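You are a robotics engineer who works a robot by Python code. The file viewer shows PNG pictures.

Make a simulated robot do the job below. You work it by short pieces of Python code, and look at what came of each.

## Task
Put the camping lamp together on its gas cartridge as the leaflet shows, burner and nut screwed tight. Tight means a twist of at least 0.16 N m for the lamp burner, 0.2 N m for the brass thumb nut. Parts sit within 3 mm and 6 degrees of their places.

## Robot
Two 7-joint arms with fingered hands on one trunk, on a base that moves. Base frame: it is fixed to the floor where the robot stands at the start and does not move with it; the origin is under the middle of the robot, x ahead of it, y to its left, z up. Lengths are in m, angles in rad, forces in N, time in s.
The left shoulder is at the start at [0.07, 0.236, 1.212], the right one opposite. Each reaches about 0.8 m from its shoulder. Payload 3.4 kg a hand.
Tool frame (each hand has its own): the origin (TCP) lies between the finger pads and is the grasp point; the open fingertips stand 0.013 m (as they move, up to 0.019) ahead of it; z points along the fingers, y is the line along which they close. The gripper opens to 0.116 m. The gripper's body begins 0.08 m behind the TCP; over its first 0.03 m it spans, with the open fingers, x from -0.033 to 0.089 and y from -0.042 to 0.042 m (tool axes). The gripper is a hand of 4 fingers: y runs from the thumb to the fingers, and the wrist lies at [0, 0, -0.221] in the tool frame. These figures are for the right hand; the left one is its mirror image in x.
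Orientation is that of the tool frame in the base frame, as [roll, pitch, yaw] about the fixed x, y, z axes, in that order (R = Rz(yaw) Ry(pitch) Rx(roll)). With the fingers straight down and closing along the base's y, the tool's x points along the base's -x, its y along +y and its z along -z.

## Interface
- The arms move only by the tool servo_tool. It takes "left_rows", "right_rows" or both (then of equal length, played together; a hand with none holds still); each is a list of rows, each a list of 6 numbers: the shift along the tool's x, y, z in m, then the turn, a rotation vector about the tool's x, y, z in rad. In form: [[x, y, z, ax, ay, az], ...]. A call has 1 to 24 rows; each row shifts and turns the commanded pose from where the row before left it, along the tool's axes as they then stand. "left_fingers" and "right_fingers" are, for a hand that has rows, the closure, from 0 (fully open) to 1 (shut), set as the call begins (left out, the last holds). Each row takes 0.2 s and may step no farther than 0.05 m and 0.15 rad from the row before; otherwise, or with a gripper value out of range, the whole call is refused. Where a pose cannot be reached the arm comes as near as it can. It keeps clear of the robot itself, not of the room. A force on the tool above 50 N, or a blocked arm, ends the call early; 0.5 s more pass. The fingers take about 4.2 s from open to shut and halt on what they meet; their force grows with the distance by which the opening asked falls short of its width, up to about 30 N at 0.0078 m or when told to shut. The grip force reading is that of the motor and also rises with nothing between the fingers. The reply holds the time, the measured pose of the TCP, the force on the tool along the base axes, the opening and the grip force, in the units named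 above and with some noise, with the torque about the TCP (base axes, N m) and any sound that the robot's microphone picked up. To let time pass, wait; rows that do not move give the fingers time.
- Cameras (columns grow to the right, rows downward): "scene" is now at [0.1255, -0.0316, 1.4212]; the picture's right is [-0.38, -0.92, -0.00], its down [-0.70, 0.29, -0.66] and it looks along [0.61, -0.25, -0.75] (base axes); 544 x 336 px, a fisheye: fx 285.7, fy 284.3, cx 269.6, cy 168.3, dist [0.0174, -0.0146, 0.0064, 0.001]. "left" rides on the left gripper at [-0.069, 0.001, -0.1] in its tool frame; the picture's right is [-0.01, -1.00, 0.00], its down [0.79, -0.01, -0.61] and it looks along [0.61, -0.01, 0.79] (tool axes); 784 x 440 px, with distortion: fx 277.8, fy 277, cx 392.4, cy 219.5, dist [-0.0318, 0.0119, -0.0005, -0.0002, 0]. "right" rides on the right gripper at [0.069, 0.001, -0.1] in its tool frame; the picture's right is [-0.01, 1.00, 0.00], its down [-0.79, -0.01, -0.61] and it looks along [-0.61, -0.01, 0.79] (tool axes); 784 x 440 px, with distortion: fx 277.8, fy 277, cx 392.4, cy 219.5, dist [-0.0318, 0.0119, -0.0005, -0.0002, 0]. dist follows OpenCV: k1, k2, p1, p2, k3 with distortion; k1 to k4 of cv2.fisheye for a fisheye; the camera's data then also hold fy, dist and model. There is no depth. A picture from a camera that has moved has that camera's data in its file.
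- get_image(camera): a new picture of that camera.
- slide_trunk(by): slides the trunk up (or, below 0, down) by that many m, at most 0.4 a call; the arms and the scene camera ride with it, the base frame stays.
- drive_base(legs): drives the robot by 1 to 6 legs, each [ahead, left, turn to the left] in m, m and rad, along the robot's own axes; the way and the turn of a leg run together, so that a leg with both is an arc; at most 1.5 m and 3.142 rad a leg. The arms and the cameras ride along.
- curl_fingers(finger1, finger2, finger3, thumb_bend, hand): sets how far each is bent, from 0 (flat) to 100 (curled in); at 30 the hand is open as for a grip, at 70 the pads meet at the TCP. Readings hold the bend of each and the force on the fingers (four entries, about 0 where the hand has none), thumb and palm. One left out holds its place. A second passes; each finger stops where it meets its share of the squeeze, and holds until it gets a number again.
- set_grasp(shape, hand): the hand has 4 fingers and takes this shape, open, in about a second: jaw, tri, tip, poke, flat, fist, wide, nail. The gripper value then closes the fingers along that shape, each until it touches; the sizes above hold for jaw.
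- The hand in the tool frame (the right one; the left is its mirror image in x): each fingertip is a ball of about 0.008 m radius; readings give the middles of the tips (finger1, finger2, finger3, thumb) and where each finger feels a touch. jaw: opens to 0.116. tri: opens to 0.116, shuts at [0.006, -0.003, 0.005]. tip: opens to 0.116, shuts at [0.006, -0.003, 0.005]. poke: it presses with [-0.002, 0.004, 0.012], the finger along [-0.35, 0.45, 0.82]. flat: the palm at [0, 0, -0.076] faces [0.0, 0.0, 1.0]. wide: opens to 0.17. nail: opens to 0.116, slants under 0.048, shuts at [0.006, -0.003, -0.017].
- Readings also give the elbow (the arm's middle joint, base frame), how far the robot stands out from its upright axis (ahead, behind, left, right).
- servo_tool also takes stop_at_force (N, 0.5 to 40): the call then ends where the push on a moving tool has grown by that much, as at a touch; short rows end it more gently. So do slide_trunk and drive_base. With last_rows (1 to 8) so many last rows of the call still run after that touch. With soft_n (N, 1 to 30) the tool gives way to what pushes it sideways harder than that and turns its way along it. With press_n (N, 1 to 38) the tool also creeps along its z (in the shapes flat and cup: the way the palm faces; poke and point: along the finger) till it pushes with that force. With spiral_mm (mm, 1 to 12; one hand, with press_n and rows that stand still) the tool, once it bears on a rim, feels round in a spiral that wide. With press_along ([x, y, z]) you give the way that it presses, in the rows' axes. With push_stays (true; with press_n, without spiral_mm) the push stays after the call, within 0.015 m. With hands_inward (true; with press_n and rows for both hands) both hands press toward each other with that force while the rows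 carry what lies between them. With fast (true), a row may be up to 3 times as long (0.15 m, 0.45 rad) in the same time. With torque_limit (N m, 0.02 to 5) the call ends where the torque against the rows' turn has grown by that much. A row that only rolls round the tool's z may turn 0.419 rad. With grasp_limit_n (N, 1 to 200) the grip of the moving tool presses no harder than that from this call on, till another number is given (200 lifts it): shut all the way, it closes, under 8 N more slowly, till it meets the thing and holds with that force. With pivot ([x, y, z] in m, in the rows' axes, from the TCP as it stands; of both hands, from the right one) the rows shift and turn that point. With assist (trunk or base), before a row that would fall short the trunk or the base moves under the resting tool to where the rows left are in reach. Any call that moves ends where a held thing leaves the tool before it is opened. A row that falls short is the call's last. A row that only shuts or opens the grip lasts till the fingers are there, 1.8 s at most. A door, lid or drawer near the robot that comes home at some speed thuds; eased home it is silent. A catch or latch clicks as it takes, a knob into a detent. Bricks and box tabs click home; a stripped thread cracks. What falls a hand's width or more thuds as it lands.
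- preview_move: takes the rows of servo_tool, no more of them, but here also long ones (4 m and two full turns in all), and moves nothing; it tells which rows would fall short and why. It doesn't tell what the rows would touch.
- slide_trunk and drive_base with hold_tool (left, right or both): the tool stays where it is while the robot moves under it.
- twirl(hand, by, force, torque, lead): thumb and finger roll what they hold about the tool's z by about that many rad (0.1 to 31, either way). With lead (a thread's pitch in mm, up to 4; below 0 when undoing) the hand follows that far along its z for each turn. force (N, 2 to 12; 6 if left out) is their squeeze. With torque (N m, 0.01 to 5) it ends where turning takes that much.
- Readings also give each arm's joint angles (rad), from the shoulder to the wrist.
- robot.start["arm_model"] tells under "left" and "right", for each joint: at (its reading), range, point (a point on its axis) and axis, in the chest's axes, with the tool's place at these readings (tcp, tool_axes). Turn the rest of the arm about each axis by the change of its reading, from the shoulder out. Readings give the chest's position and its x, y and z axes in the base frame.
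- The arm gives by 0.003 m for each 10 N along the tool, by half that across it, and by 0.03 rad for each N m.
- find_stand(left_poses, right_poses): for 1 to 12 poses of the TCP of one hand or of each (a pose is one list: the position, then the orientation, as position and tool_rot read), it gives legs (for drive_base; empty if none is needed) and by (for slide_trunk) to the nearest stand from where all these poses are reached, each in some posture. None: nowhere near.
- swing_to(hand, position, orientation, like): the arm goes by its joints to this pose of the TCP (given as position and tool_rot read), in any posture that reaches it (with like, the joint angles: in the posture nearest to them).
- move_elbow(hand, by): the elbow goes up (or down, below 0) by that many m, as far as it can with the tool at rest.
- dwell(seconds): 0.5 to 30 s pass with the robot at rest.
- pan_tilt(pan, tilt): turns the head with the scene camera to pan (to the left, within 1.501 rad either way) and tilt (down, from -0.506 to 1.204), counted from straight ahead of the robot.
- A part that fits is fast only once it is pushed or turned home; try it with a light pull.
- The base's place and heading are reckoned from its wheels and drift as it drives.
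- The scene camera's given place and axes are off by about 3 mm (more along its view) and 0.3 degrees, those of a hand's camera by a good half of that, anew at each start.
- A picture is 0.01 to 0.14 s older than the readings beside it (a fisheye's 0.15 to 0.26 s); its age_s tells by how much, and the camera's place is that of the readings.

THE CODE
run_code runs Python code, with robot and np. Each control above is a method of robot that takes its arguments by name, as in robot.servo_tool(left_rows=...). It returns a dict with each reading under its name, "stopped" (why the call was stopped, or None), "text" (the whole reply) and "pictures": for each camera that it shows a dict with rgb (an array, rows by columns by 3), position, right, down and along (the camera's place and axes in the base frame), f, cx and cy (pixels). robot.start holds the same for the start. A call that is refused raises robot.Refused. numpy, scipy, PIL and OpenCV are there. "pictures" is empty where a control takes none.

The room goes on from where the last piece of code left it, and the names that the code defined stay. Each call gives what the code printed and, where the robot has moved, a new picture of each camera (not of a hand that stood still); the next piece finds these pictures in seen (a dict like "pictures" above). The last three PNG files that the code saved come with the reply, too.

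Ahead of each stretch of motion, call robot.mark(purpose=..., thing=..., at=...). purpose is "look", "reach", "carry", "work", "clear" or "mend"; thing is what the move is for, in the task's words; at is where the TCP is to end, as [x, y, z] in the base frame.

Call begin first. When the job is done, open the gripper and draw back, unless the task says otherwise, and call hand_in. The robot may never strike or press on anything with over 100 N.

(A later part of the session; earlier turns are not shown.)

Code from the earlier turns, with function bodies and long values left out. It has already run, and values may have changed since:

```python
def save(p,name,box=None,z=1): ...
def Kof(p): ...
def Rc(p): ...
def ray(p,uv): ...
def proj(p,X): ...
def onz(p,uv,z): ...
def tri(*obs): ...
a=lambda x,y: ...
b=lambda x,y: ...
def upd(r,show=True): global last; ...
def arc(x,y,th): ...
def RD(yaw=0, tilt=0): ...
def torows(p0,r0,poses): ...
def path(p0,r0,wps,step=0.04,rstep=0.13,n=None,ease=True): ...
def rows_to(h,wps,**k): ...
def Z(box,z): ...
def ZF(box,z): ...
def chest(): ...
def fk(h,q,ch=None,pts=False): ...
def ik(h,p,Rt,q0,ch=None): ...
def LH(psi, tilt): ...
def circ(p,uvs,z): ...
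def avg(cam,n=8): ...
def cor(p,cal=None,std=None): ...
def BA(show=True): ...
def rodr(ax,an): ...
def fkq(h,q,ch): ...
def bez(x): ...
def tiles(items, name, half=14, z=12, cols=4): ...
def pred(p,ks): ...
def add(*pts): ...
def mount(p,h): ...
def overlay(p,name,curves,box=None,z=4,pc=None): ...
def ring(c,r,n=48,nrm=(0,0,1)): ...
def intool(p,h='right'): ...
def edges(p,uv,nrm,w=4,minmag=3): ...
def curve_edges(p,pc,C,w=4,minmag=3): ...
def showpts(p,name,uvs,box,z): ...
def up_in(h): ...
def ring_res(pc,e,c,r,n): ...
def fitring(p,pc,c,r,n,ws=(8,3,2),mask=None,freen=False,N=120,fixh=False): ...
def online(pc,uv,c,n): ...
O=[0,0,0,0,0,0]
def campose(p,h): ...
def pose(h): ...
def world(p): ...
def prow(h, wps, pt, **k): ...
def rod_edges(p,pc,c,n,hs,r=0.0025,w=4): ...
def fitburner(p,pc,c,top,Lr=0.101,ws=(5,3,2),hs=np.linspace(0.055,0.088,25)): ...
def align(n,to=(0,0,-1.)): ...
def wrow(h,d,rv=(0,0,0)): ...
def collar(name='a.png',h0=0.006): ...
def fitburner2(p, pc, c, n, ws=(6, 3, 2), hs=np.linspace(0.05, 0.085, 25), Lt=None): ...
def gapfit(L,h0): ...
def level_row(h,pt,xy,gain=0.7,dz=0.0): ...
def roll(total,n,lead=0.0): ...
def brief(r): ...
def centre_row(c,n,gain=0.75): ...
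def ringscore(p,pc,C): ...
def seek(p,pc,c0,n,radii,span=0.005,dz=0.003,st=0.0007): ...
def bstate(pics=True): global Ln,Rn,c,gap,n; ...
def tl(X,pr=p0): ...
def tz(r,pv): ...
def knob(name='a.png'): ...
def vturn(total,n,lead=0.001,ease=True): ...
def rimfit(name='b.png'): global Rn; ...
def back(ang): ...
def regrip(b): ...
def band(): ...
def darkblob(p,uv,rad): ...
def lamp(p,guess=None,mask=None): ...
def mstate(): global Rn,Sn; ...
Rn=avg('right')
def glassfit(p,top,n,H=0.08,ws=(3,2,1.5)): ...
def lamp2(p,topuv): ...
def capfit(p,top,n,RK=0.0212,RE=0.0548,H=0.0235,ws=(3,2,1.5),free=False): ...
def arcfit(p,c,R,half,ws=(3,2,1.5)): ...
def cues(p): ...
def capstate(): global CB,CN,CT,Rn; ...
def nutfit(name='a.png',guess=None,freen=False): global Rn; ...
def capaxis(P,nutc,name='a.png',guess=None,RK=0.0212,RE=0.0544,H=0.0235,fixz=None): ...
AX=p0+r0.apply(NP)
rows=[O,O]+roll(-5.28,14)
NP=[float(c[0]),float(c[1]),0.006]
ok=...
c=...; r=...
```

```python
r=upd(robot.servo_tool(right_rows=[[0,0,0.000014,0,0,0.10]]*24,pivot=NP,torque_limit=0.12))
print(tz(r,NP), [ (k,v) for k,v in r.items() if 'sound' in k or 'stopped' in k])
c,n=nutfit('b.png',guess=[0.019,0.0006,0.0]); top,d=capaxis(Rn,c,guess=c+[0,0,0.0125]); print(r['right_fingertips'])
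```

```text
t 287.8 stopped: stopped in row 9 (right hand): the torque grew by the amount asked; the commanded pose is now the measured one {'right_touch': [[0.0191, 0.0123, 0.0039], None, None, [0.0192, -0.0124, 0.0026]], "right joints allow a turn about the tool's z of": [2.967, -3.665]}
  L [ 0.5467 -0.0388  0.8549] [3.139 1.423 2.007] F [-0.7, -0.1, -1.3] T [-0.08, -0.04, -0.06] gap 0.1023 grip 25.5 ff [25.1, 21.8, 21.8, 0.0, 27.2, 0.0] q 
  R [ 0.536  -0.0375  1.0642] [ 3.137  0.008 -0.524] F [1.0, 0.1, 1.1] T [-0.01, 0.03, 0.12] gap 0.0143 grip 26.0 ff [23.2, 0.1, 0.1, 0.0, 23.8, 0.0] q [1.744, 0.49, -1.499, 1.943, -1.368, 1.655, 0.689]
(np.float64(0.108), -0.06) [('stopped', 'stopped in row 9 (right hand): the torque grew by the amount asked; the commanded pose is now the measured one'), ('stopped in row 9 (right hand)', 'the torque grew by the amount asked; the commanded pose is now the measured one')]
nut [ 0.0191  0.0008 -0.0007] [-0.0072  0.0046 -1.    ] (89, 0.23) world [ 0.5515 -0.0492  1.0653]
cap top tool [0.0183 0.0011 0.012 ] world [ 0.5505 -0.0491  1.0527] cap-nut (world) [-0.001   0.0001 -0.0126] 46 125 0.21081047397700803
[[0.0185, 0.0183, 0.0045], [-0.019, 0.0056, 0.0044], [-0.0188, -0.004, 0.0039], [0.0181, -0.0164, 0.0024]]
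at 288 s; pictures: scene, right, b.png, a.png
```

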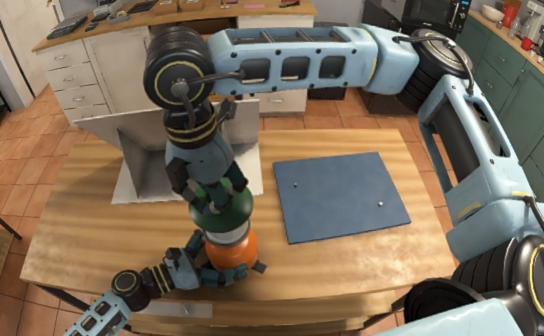

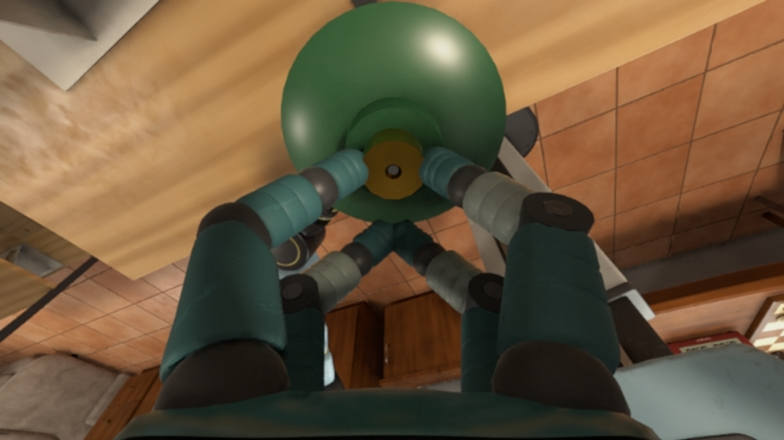

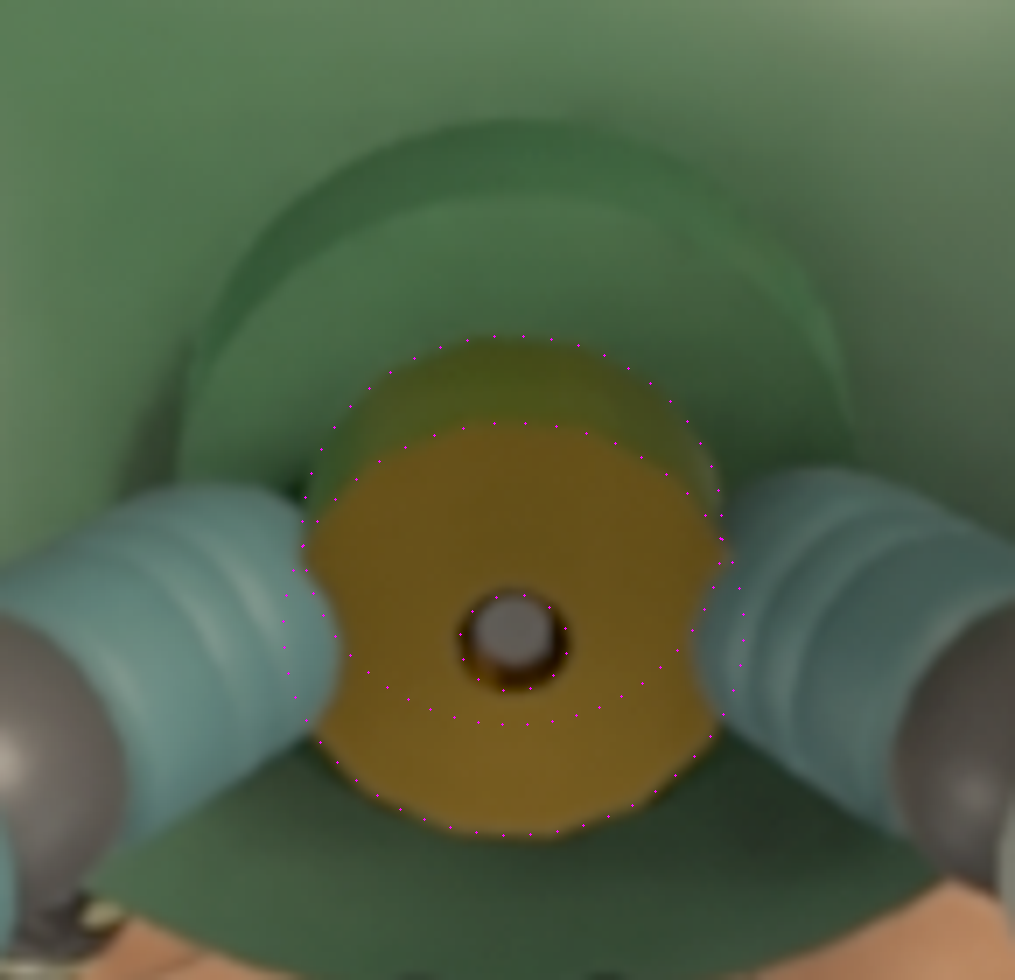

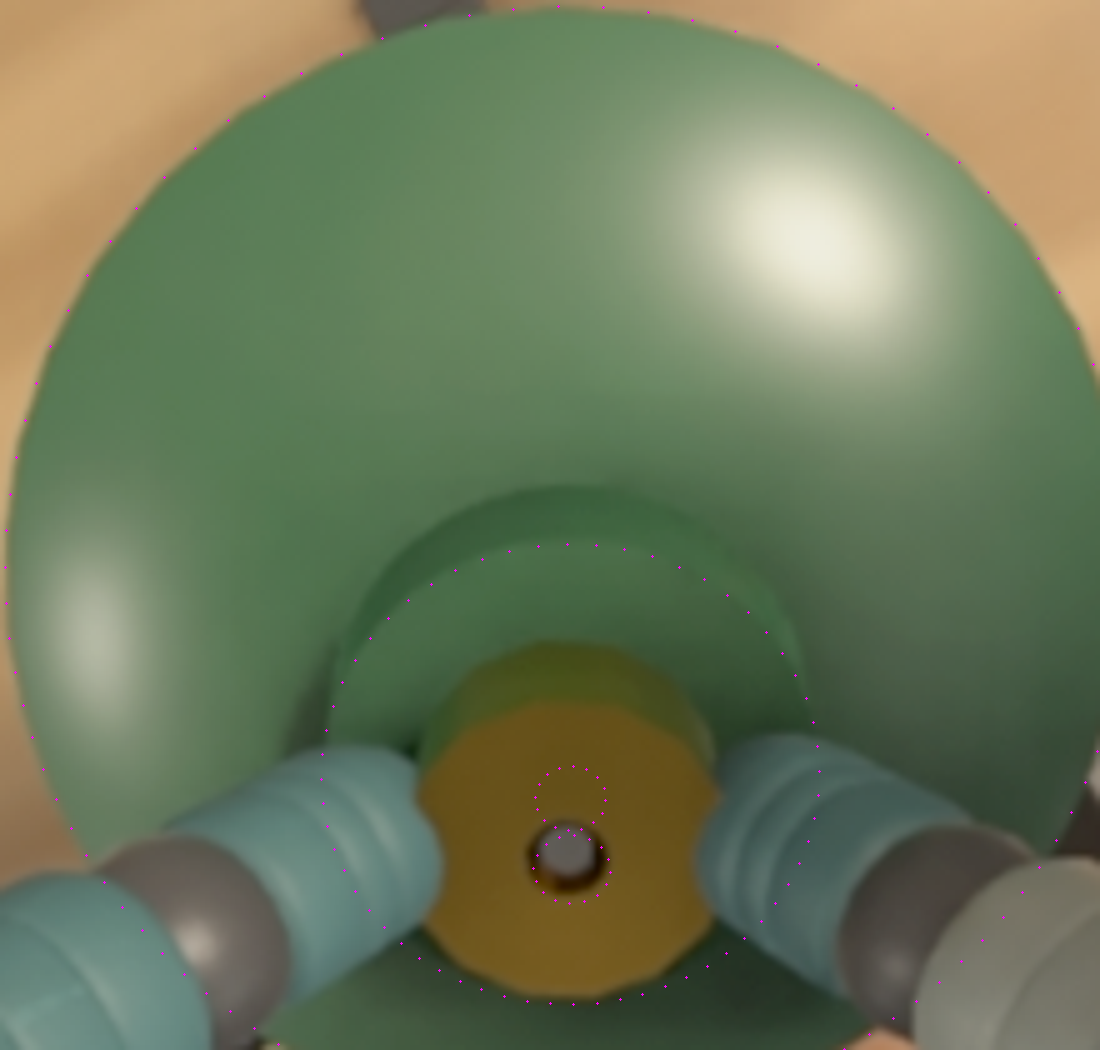

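```python
L0=avg('left',5); Rn0=Rn
print([k for k in robot.get_image(camera='right').keys()])
r=upd(robot.servo_tool(right_rows=[[0,0,0,0,0,0.012]]*4+[O,O],pivot=NP,torque_limit=0.25))
print(tz(r,NP), [ (k,v) for k,v in r.items() if 'sound' in k or 'stopped' in k])
c,n=nutfit('b.png',guess=[0.019,0.0006,0.0])
```

```text
['stopped', 'text', 'taken', 'pictures']
t 289.0 stopped: None {'left_mean force': [-0.17, -0.81, -3.08], 'right_mean force': [0.51, 0.09, 1.68], 'right_touch': [[0.0187, 0.0137, 0.0048], None, None, [0.0195, -0.0122, 0.003]], "right joints allow a turn about the tool's z of": [2.269, -3.665]}
  L [ 0.5467 -0.0388  0.855 ] [3.14  1.423 2.007] F [0.5, -1.0, -2.0] T [-0.05, -0.03, -0.05] gap 0.1023 grip 25.5 ff [25.3, 22.0, 21.7, 0.0, 27.0, 0.0] q 
  R [ 0.538  -0.0369  1.0635] [ 3.133  0.008 -0.568] F [0.9, -1.2, 1.4] T [-0.05, -0.04, 0.18] gap 0.0143 grip 26.5 ff [27.1, 0.1, 0.1, 0.0, 25.1, 0.1] q [1.745, 0.485, -1.503, 1.934, -1.367, 1.655, 0.73]
(np.float64(0.173), -0.05) [('stopped', None)]
nut [ 0.0189  0.0009 -0.0008] [-0.0089  0.0067 -0.9999] (87, 0.23) world [ 0.5508 -0.048   1.0663]
at 289 s; pictures: scene, b.png
```

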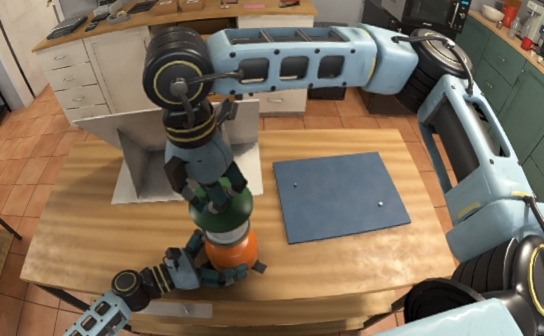

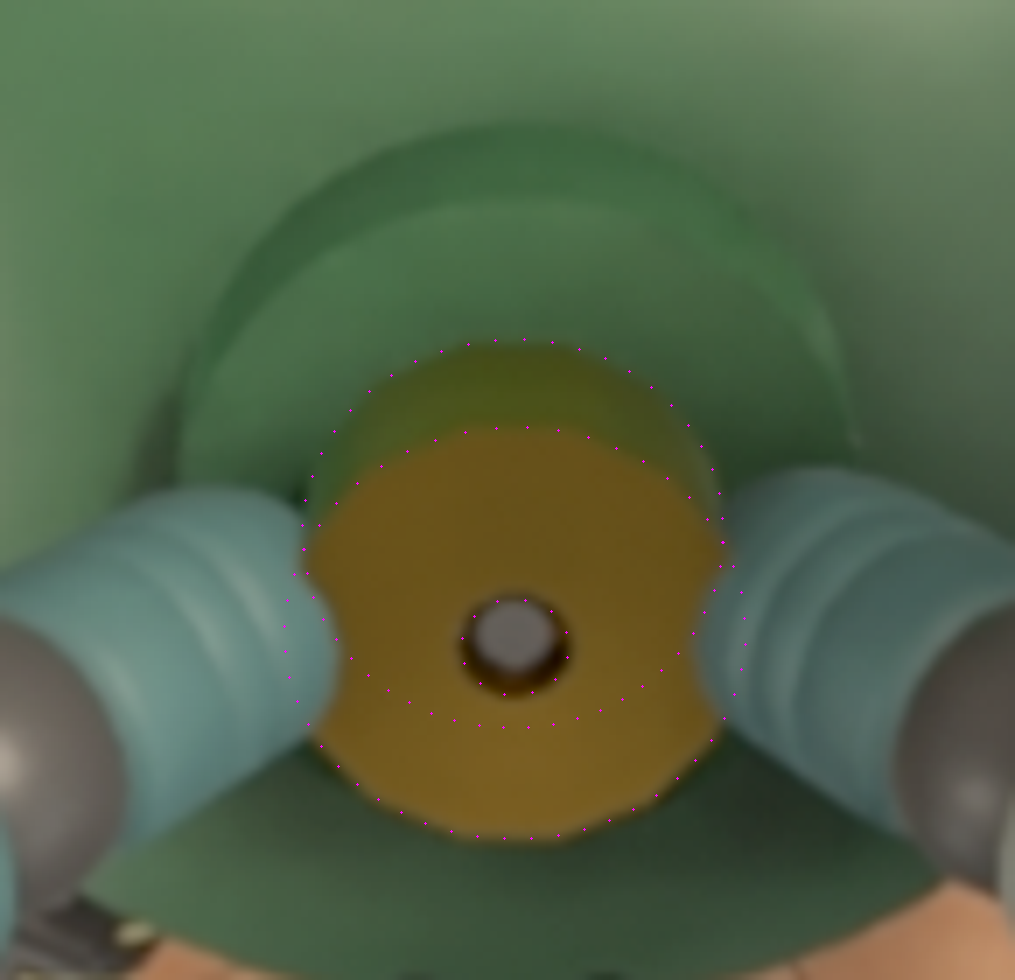

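```python
r=upd(robot.servo_tool(right_rows=[[0,0,0,0,0,0.02]]*5+[O,O],pivot=NP,torque_limit=0.18))
print(tz(r,NP), [ (k,v) for k,v in r.items() if 'sound' in k or 'stopped' in k])
c,n=nutfit('b.png',guess=[0.019,0.0006,0.0]); print(knob('a.png'))
```

```text
t 291.1 stopped: None {'left_mean force': [0.0, -0.93, -2.92], 'right_mean force': [0.66, -0.59, 1.39], 'right_touch': [[0.0174, 0.0133, 0.0051], None, None, [0.0192, -0.0121, 0.0032]], "right joints allow a turn about the tool's z of": [2.967, -3.84]}
  L [ 0.5467 -0.0388  0.855 ] [3.139 1.423 2.007] F [1.2, -1.2, -2.8] T [-0.04, -0.06, -0.07] gap 0.1023 grip 25.5 ff [25.2, 21.8, 21.7, 0.0, 27.0, 0.0] q 
  R [ 0.5381 -0.036   1.0646] [ 3.135  0.002 -0.664] F [-0.5, -1.2, -0.2] T [-0.05, -0.01, 0.16] gap 0.0144 grip 26.2 ff [26.7, 0.0, 0.0, 0.0, 25.0, 0.0] q [1.751, 0.48, -1.508, 1.93, -1.368, 1.651, 0.826]
(np.float64(0.16), -0.07) [('stopped', None)]
nut [ 0.019   0.0008 -0.001 ] [-0.003  0.005 -1.   ] (85, 0.22) world [ 0.5529 -0.0484  1.0662]
((487.0, np.int64(485), np.int64(489)), np.float64(-0.1))
at 291 s; pictures: scene, right, b.png, a.png
```

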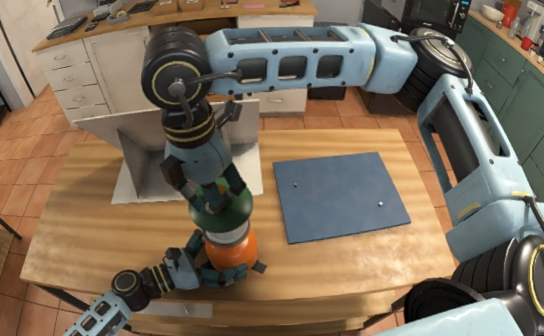

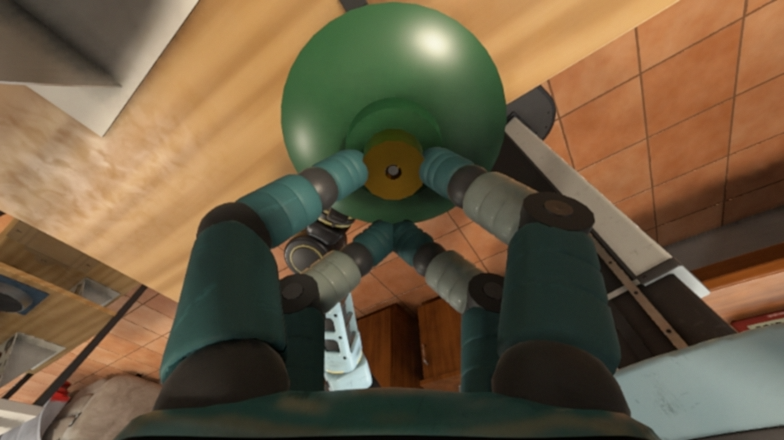

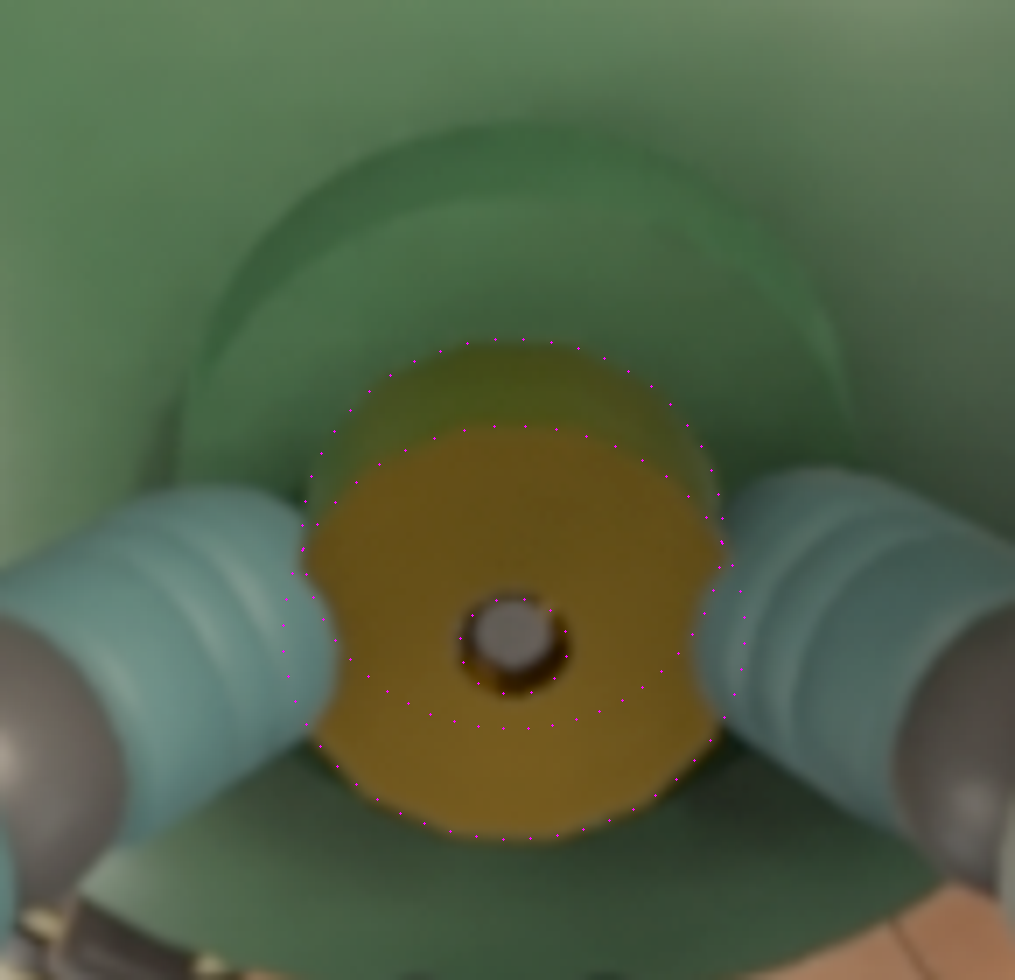

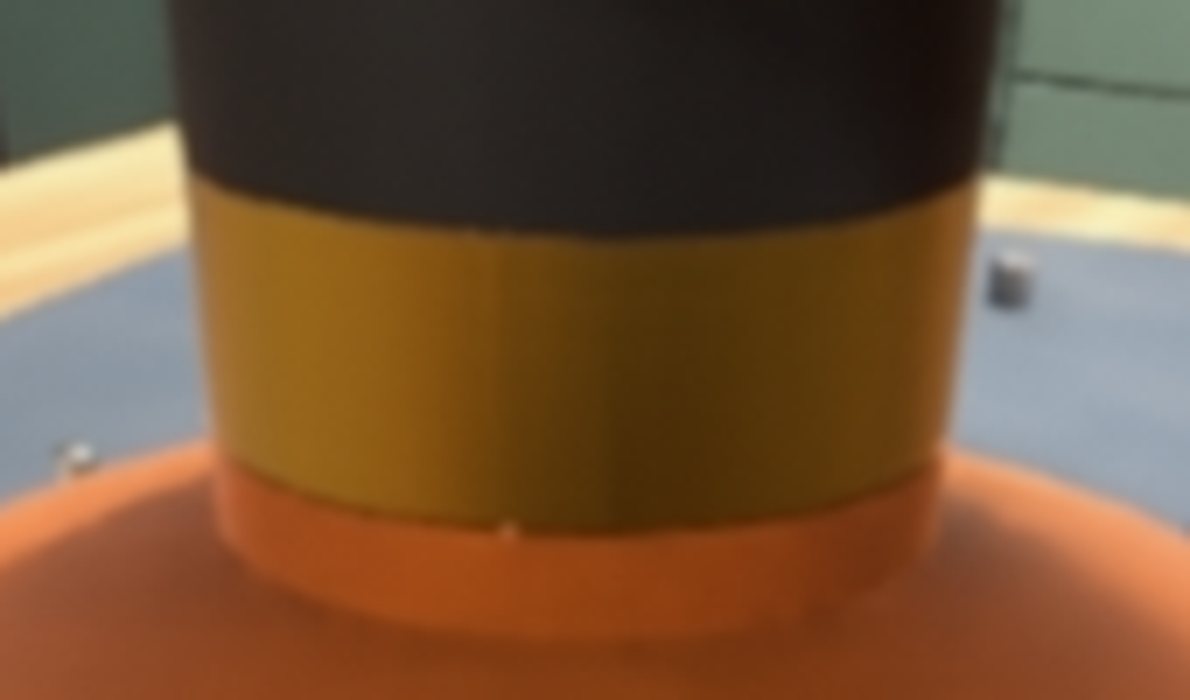

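```python
def nutphase(P,c0=(0.019,0.0008,-0.0008),N=14,show=None):
    pc=intool(P); up=campose(P,'right')[1].inv().apply([0,0,1.])
    c,n,e,st=fitring(P,pc,c0,0.0128,up,ws=(3,2))
    e,ok=curve_edges(P,pc,ring(c,0.0128,360,up),2); e=e[ok]
    d=ray(pc,e); t=((c-pc['position'])@up)/(d@up); X=pc['position']+d*t[:,None]-c
    a=np.arctan2(X[:,1],X[:,0]); rr=np.linalg.norm(X,axis=1)
    m=(np.abs(np.sin(a))<0.8)&(np.abs(rr-0.0128)<0.0005); a=a[m]; rr=rr[m]
    A=np.c_[np.ones_like(a),np.cos(a),np.sin(a),np.cos(2*a),np.sin(2*a),np.cos(N*a),np.sin(N*a)]
    x=np.linalg.lstsq(A,rr,rcond=None)[0]
    return round(float(np.arctan2(x[-1],x[-2])/N),4), round(float(np.hypot(x[-1],x[-2])*1000),3), round(float(np.std(rr-A@x)*1000),3), len(a)
for P in (Rn0,Rn): print(nutphase(P), campose(P,'right')[1].as_euler('xyz'))
im=np.hstack([(255*(P['rgb'][125:210,350:440]/255.)**0.6).astype(np.uint8) for P in (Rn0,Rn)]); save(im,'a.png',None,7)
```

```text
(-0.1534, 0.13, 0.044, 212) [ 3.137   0.0072 -0.523 ]
(-0.1765, 0.105, 0.061, 212) [ 3.1366  0.003  -0.6656]
at 291 s; pictures: a.png
```

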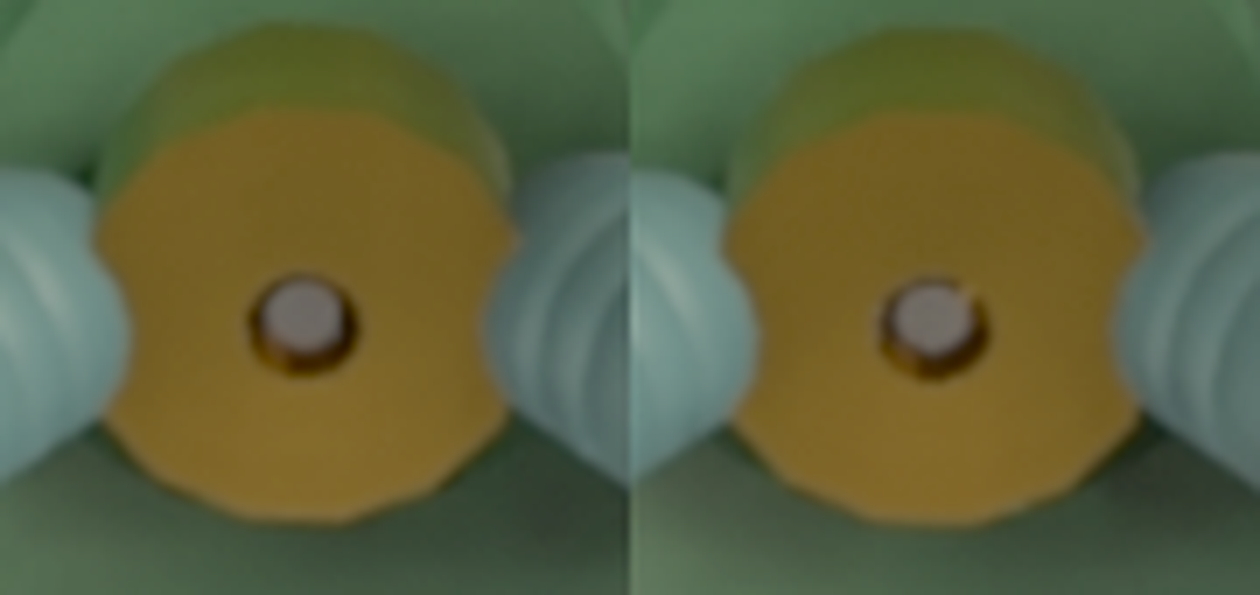

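```python
r=upd(robot.servo_tool(right_rows=[[0,0,0,0,0,0.05]]*7+[O,O],pivot=NP,torque_limit=0.17))
print(tz(r,NP), [ (k,v) for k,v in r.items() if 'sound' in k or 'stopped' in k])
c,n=nutfit('b.png',guess=[0.019,0.0006,0.0]); print(nutphase(Rn,c), knob('a.png'))
L1=avg('left',5); save(np.vstack([L0['rgb'][:130,250:620],L1['rgb'][:130,250:620]]),'a.png',None,3)
```

```text
t 293.6 stopped: None {'left_mean force': [-0.88, -0.67, -1.59], 'right_mean force': [1.69, 0.43, 0.02], 'right_touch': [[0.0162, 0.0136, 0.0045], None, None, [0.0193, -0.012, 0.0028]], "right joints allow a turn about the tool's z of": [2.618, -4.189]}
  L [ 0.5465 -0.0386  0.8552] [3.14  1.423 2.005] F [-0.9, -0.2, -1.0] T [-0.05, -0.03, -0.16] gap 0.1023 grip 25.0 ff [24.6, 22.1, 21.5, 0.0, 27.7, 0.1] q 
  R [ 0.5417 -0.0321  1.0644] [ 3.136  0.001 -1.018] F [1.7, 0.8, 0.8] T [0.04, -0.01, 0.23] gap 0.0144 grip 26.6 ff [24.1, 0.1, 0.1, 0.1, 26.0, 0.0] q [1.765, 0.468, -1.525, 1.906, -1.36, 1.639, 1.164]
(np.float64(0.198), -0.16) [('stopped', None)]
nut [ 0.0189  0.0007 -0.0005] [-0.0029  0.0067 -1.    ] (82, 0.23) world [ 0.5514 -0.0493  1.0662]
(-0.1855, 0.123, 0.058, 212) ((487.5, np.int64(486), np.int64(489)), np.float64(5.75))
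at 294 s; pictures: scene, right, b.png, a.png
```

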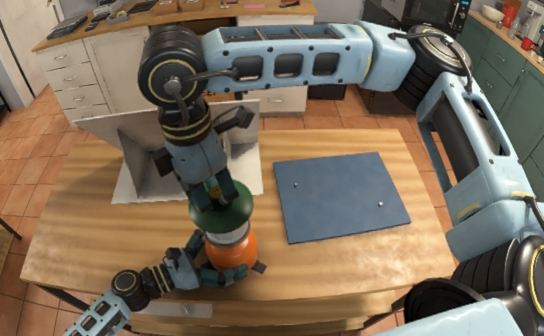

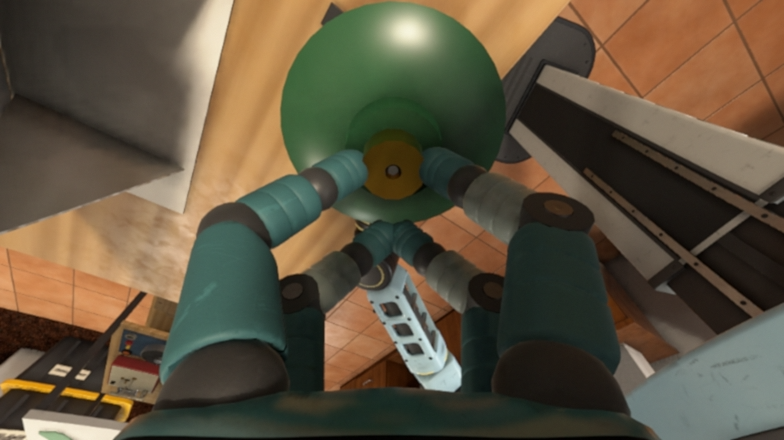

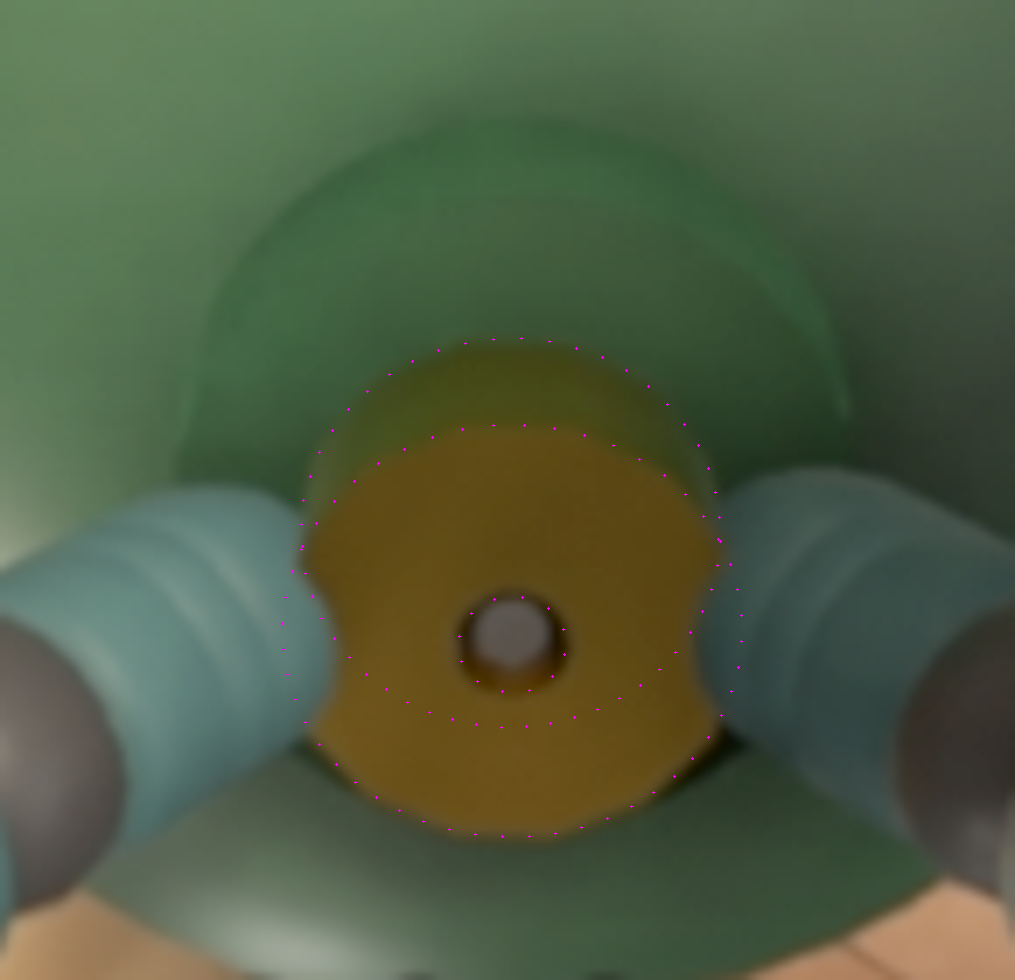

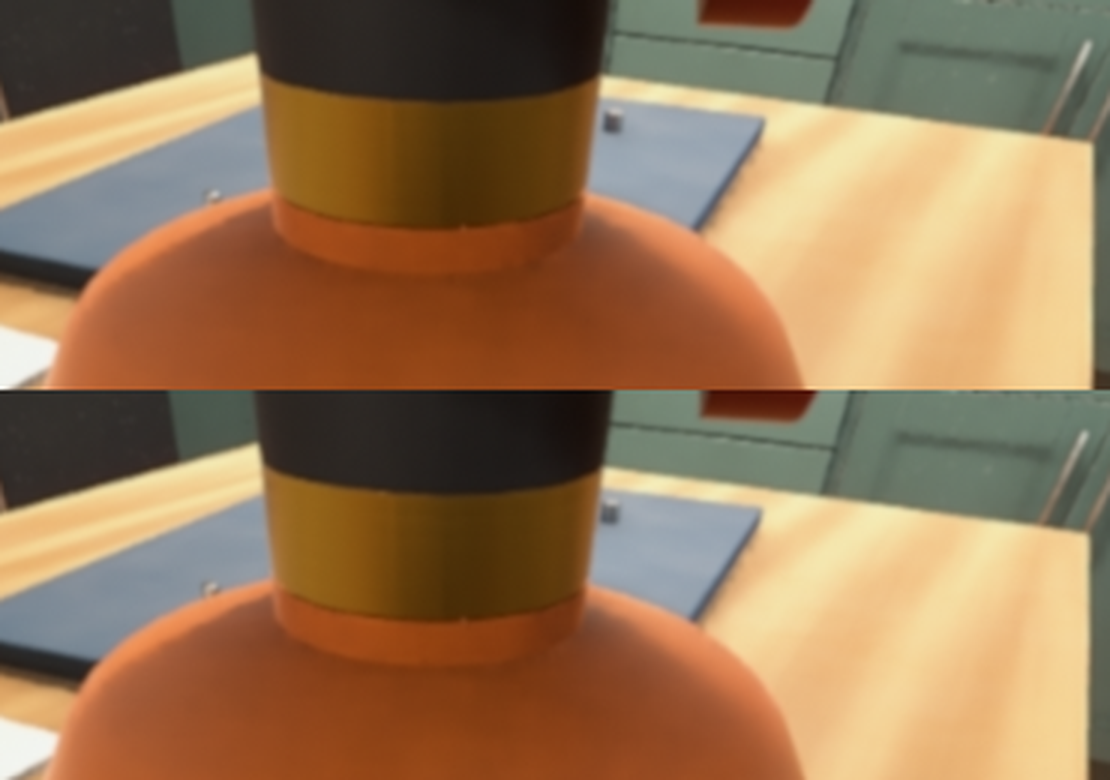

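```python
r=upd(robot.servo_tool(right_rows=[[0,0,0,0,0,0.05]]*8+[O,O],pivot=NP,torque_limit=0.16))
print(tz(r,NP), [ (k,v) for k,v in r.items() if 'sound' in k or 'stopped' in k])
c,n=nutfit('b.png',guess=[0.019,0.0006,0.0]); print(nutphase(Rn,c), knob('a.png'))
L1=avg('left',5); save(np.vstack([L0['rgb'][:130,250:620],L1['rgb'][:130,250:620]]),'a.png',None,3)
```

```text
t 296.7 stopped: None {'left_mean force': [0.62, 0.16, -2.04], 'right_mean force': [-1.28, 0.03, -0.33], 'right_touch': [[0.0172, 0.0126, 0.0036], None, None, [0.0192, -0.012, 0.0027]], "right joints allow a turn about the tool's z of": [2.094, -4.538]}
  L [ 0.5466 -0.0374  0.8557] [-3.129  1.425  2.02 ] F [2.0, 0.3, 0.7] T [-0.13, 0.08, -0.17] gap 0.1023 grip 24.7 ff [25.5, 22.5, 21.1, 0.0, 26.8, 0.0] q 
  R [ 0.5516 -0.0291  1.0637] [ 3.135 -0.003 -1.416] F [-1.5, -0.2, 0.5] T [0.03, 0.02, 0.21] gap 0.0144 grip 25.9 ff [26.8, 0.0, 0.0, 0.0, 25.8, 0.0] q [1.78, 0.463, -1.546, 1.871, -1.353, 1.627, 1.531]
(np.float64(0.234), -0.17) [('stopped', None)]
nut [ 0.0187  0.0009 -0.0003] [-0.0011  0.0058 -1.    ] (77, 0.23) world [ 0.552  -0.0481  1.0649]
(-0.2113, 0.141, 0.074, 201) ((486.5, np.int64(484), np.int64(489)), np.float64(-0.1))
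at 297 s; pictures: scene, right, b.png, a.png
```

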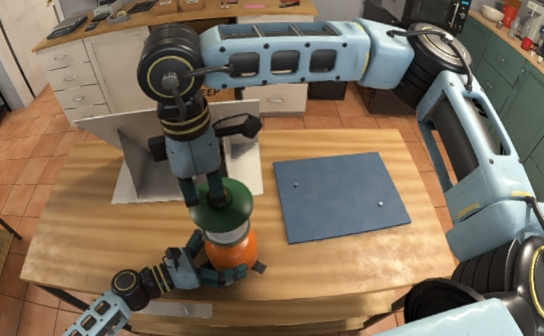

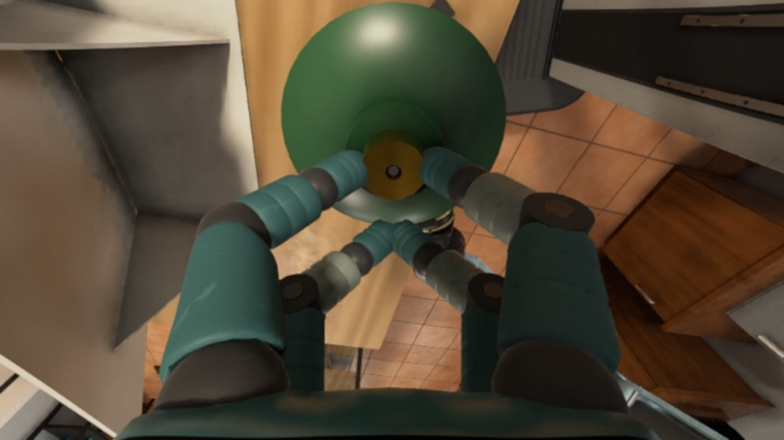

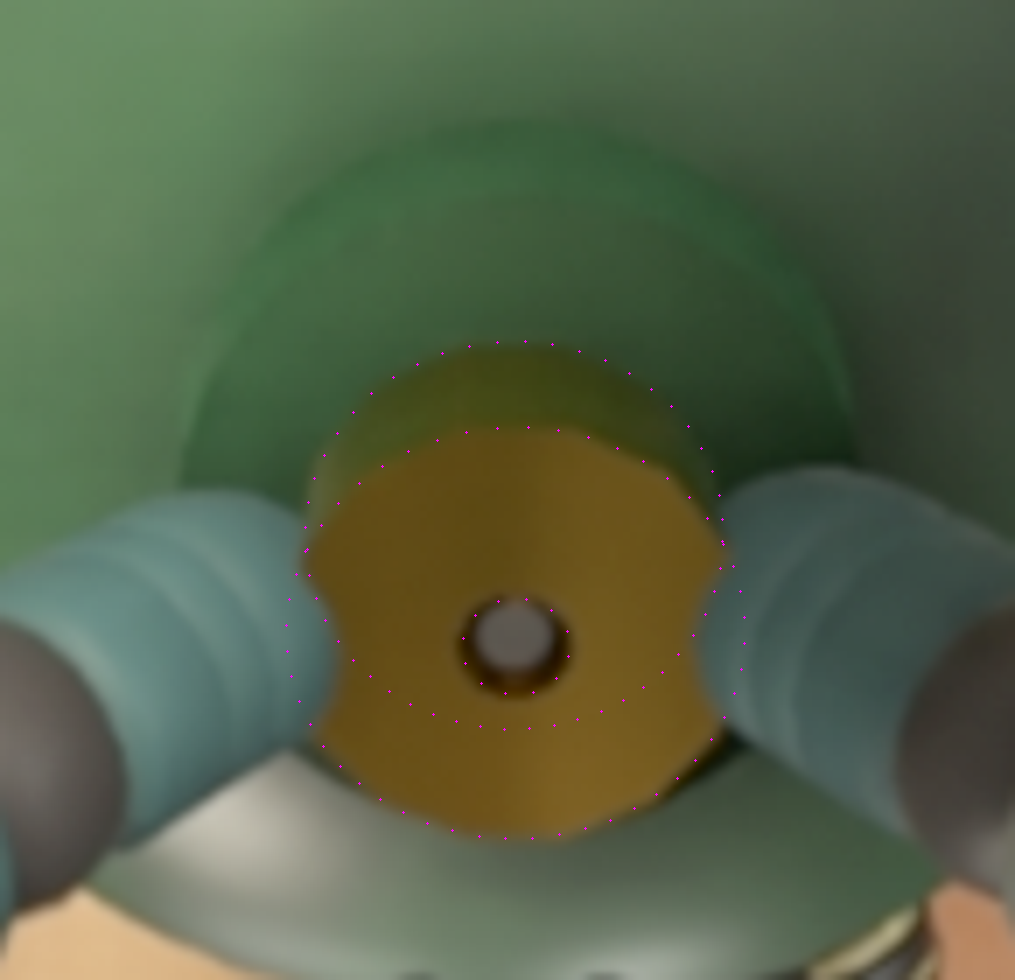

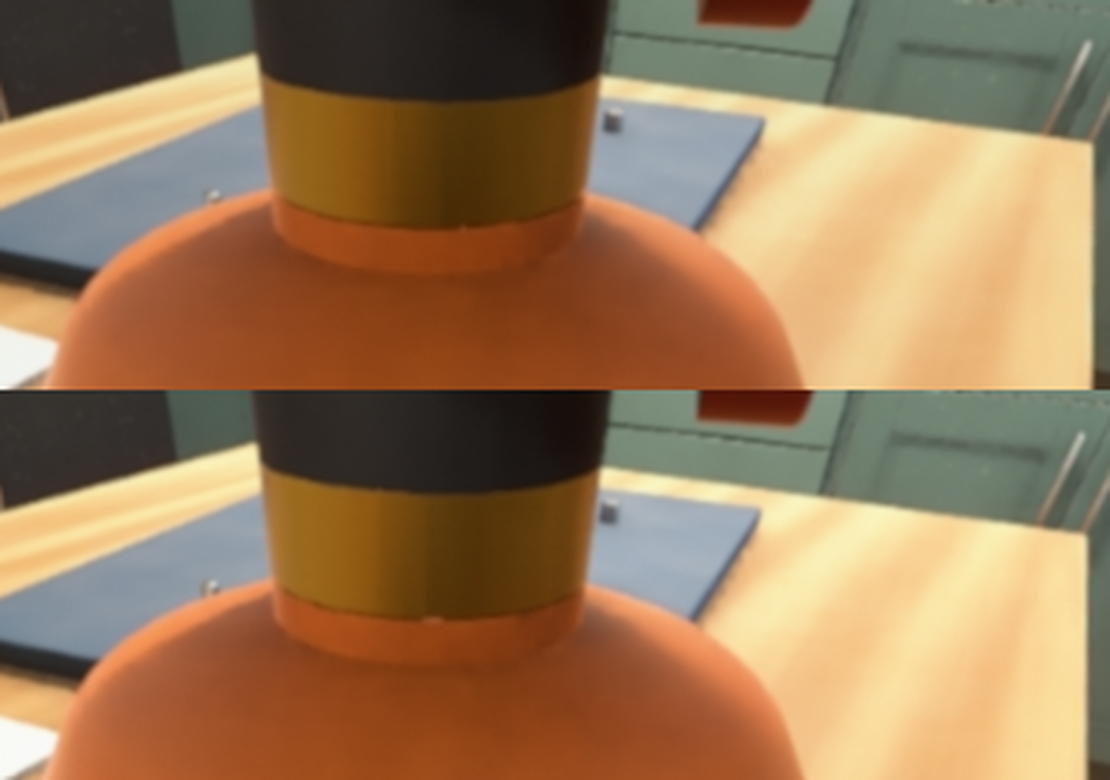

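```python
r=upd(robot.servo_tool(right_rows=[[0,0,0,0,0,0.055]]*10+[O,O],pivot=NP,torque_limit=0.16))
print(tz(r,NP), [ (k,v) for k,v in r.items() if 'sound' in k or 'stopped' in k])
c,n=nutfit('b.png',guess=[0.019,0.0006,0.0]); print(nutphase(Rn,c), knob('a.png'))
L2=avg('left',5); save(np.vstack([L0['rgb'][:110,250:620],L1['rgb'][:110,250:620],L2['rgb'][:110,250:620]]),'a.png',None,3)
```

```text
t 300.2 stopped: None {'left_mean force': [0.4, -1.65, 5.5], 'right_mean force': [2.53, 4.87, 0.64], 'right_touch': [[0.0201, 0.0109, 0.003], None, None, [0.0194, -0.0117, 0.0025]], "right joints allow a turn about the tool's z of": [1.571, -5.061]}
  L [ 0.5456 -0.0383  0.8562] [3.115 1.421 1.979] F [-1.0, -1.0, 4.9] T [0.1, -0.09, -0.09] gap 0.1023 grip 25.1 ff [24.6, 22.6, 21.3, 0.0, 27.5, 0.0] q 
  R [ 0.5596 -0.0286  1.0635] [ 3.137 -0.002 -1.969] F [3.0, 5.6, 1.1] T [0.04, 0.0, 0.06] gap 0.0143 grip 26.0 ff [21.7, 0.0, 0.0, 0.0, 23.2, 0.1] q [1.803, 0.468, -1.576, 1.843, -1.34, 1.607, 2.047]
(np.float64(0.057), -0.09) [('stopped', None)]
nut [ 0.0243  0.0002 -0.0011] [-0.0001  0.0061 -1.    ] (77, 0.19) world [ 0.5504 -0.0522  1.0662]
(0.0095, 0.098, 0.12, 186) ((485.0, np.int64(481), np.int64(489)), np.float64(-0.8))
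at 300 s; pictures: scene, right, b.png, a.png
```

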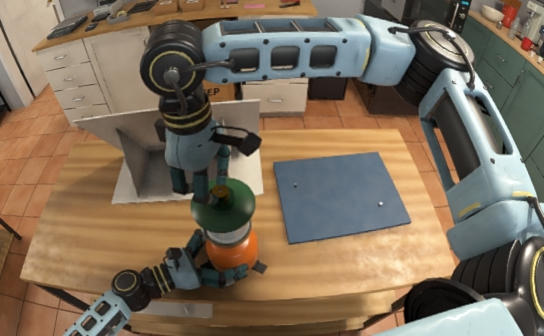

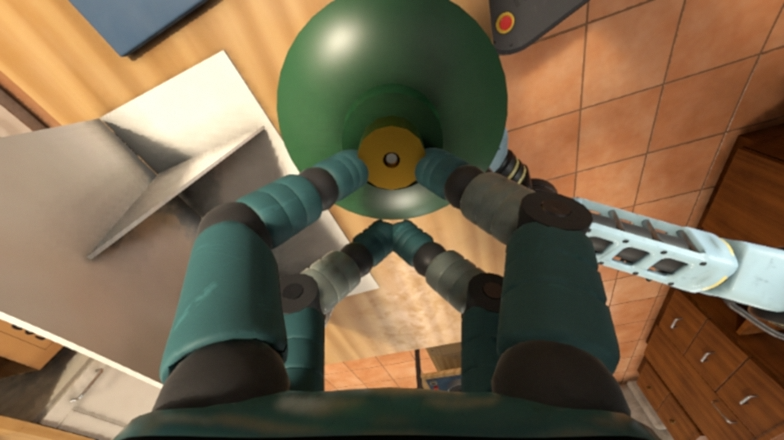

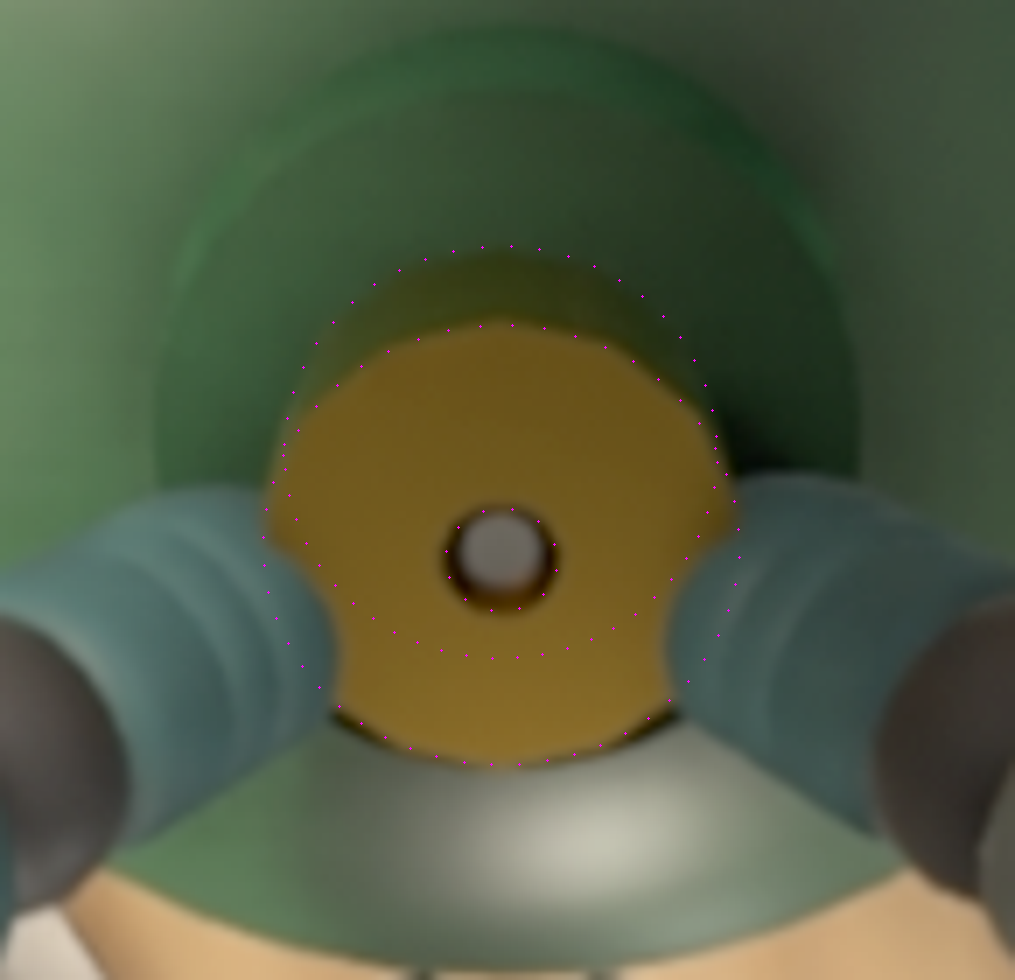

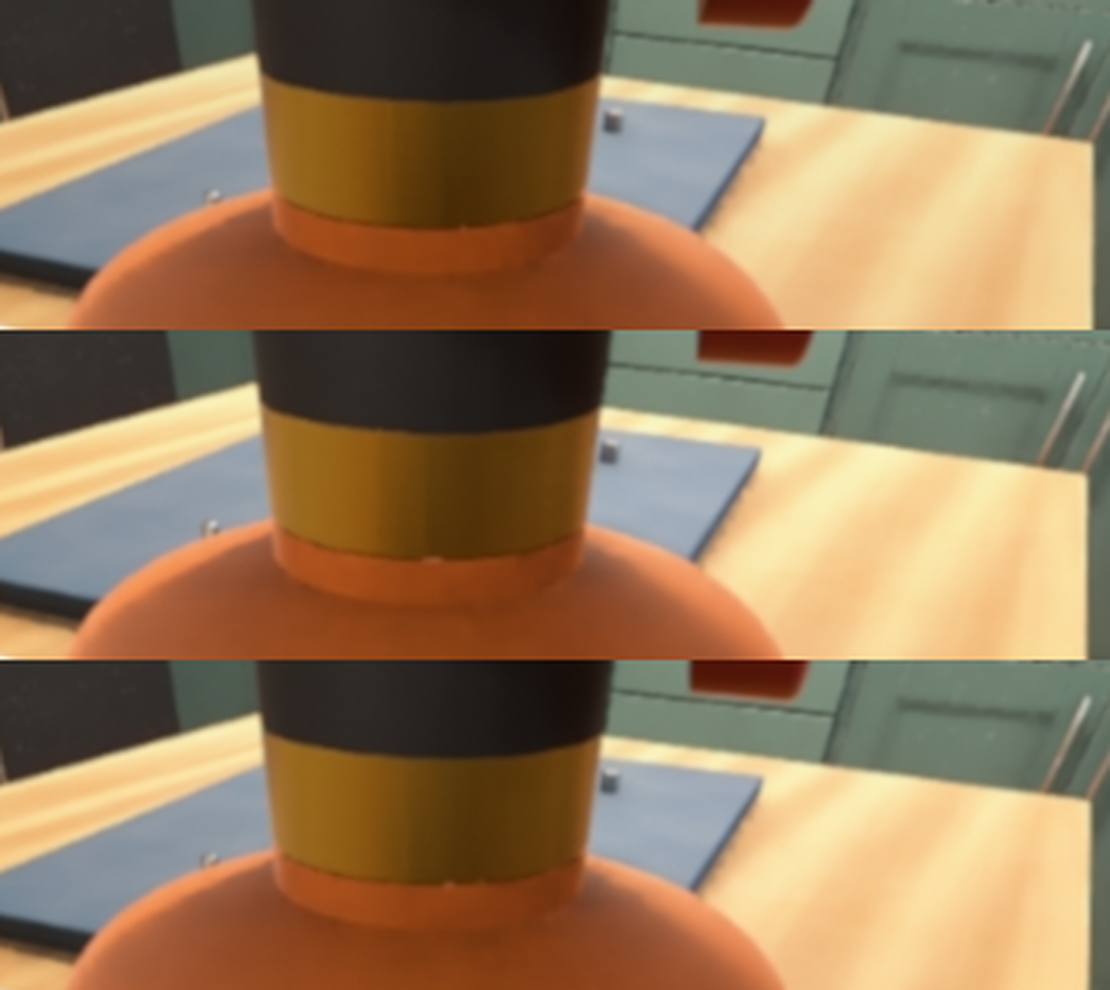

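```python
ph_slip=nutphase(Rn,c)[0]; yaw_slip=campose(Rn,'right')[1].as_euler('xyz')[2]
robot.mark(purpose='mend',thing='brass thumb nut',at=[float(x) for x in pose('right')[0]])
r=upd(robot.servo_tool(right_rows=[[0,0,-0.0004,0,0,0],O,O],right_fingers=0.72))
c,n=nutfit('b.png',guess=[0.0205,0.0006,0.0]); print(nutphase(Rn,c), knob('a.png')); top,d=capaxis(Rn,c,guess=c+[0,0,0.0125]); print(r['right_fingertips'])
```

```text
t 301.9 stopped: None {'left_mean force': [-0.2, 1.29, 1.43], 'right_mean force': [0.15, -0.45, 0.44], "right joints allow a turn about the tool's z of": [1.571, -5.061]}
  L [ 0.5458 -0.0386  0.8552] [-3.131  1.424  2.021] F [-0.4, 0.4, 1.6] T [-0.1, 0.03, -0.05] gap 0.1023 grip 24.7 ff [25.0, 22.2, 21.2, 0.0, 27.1, 0.1] q 
  R [ 0.559  -0.0313  1.0634] [ 3.136 -0.004 -1.971] F [-0.3, 0.9, -0.4] T [-0.02, -0.02, -0.02] gap 0.0339 grip 0.0 ff [0.0, 0.0, 0.0, 0.0, 0.0, 0.1] q [1.803, 0.469, -1.578, 1.845, -1.34, 1.607, 2.049]
nut [ 0.0192  0.0014 -0.001 ] [ 0.0026  0.0066 -1.    ] (109, 0.24) world [ 0.5511 -0.0485  1.0665]
(-0.0187, 0.087, 0.109, 205) ((485.0, np.int64(481), np.int64(489)), np.float64(-0.05))
cap top tool [0.0187 0.0017 0.0116] world [ 0.5509 -0.048   1.0538] cap-nut (world) [-0.0002  0.0005 -0.0127] 42 125 0.12918896901779023
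[[0.0192, 0.0251, 0.004], [-0.019, 0.0238, 0.0037], [-0.0188, -0.0242, 0.0058], [0.0191, -0.0241, 0.0033]]
at 302 s; pictures: scene, right, b.png, a.png
```

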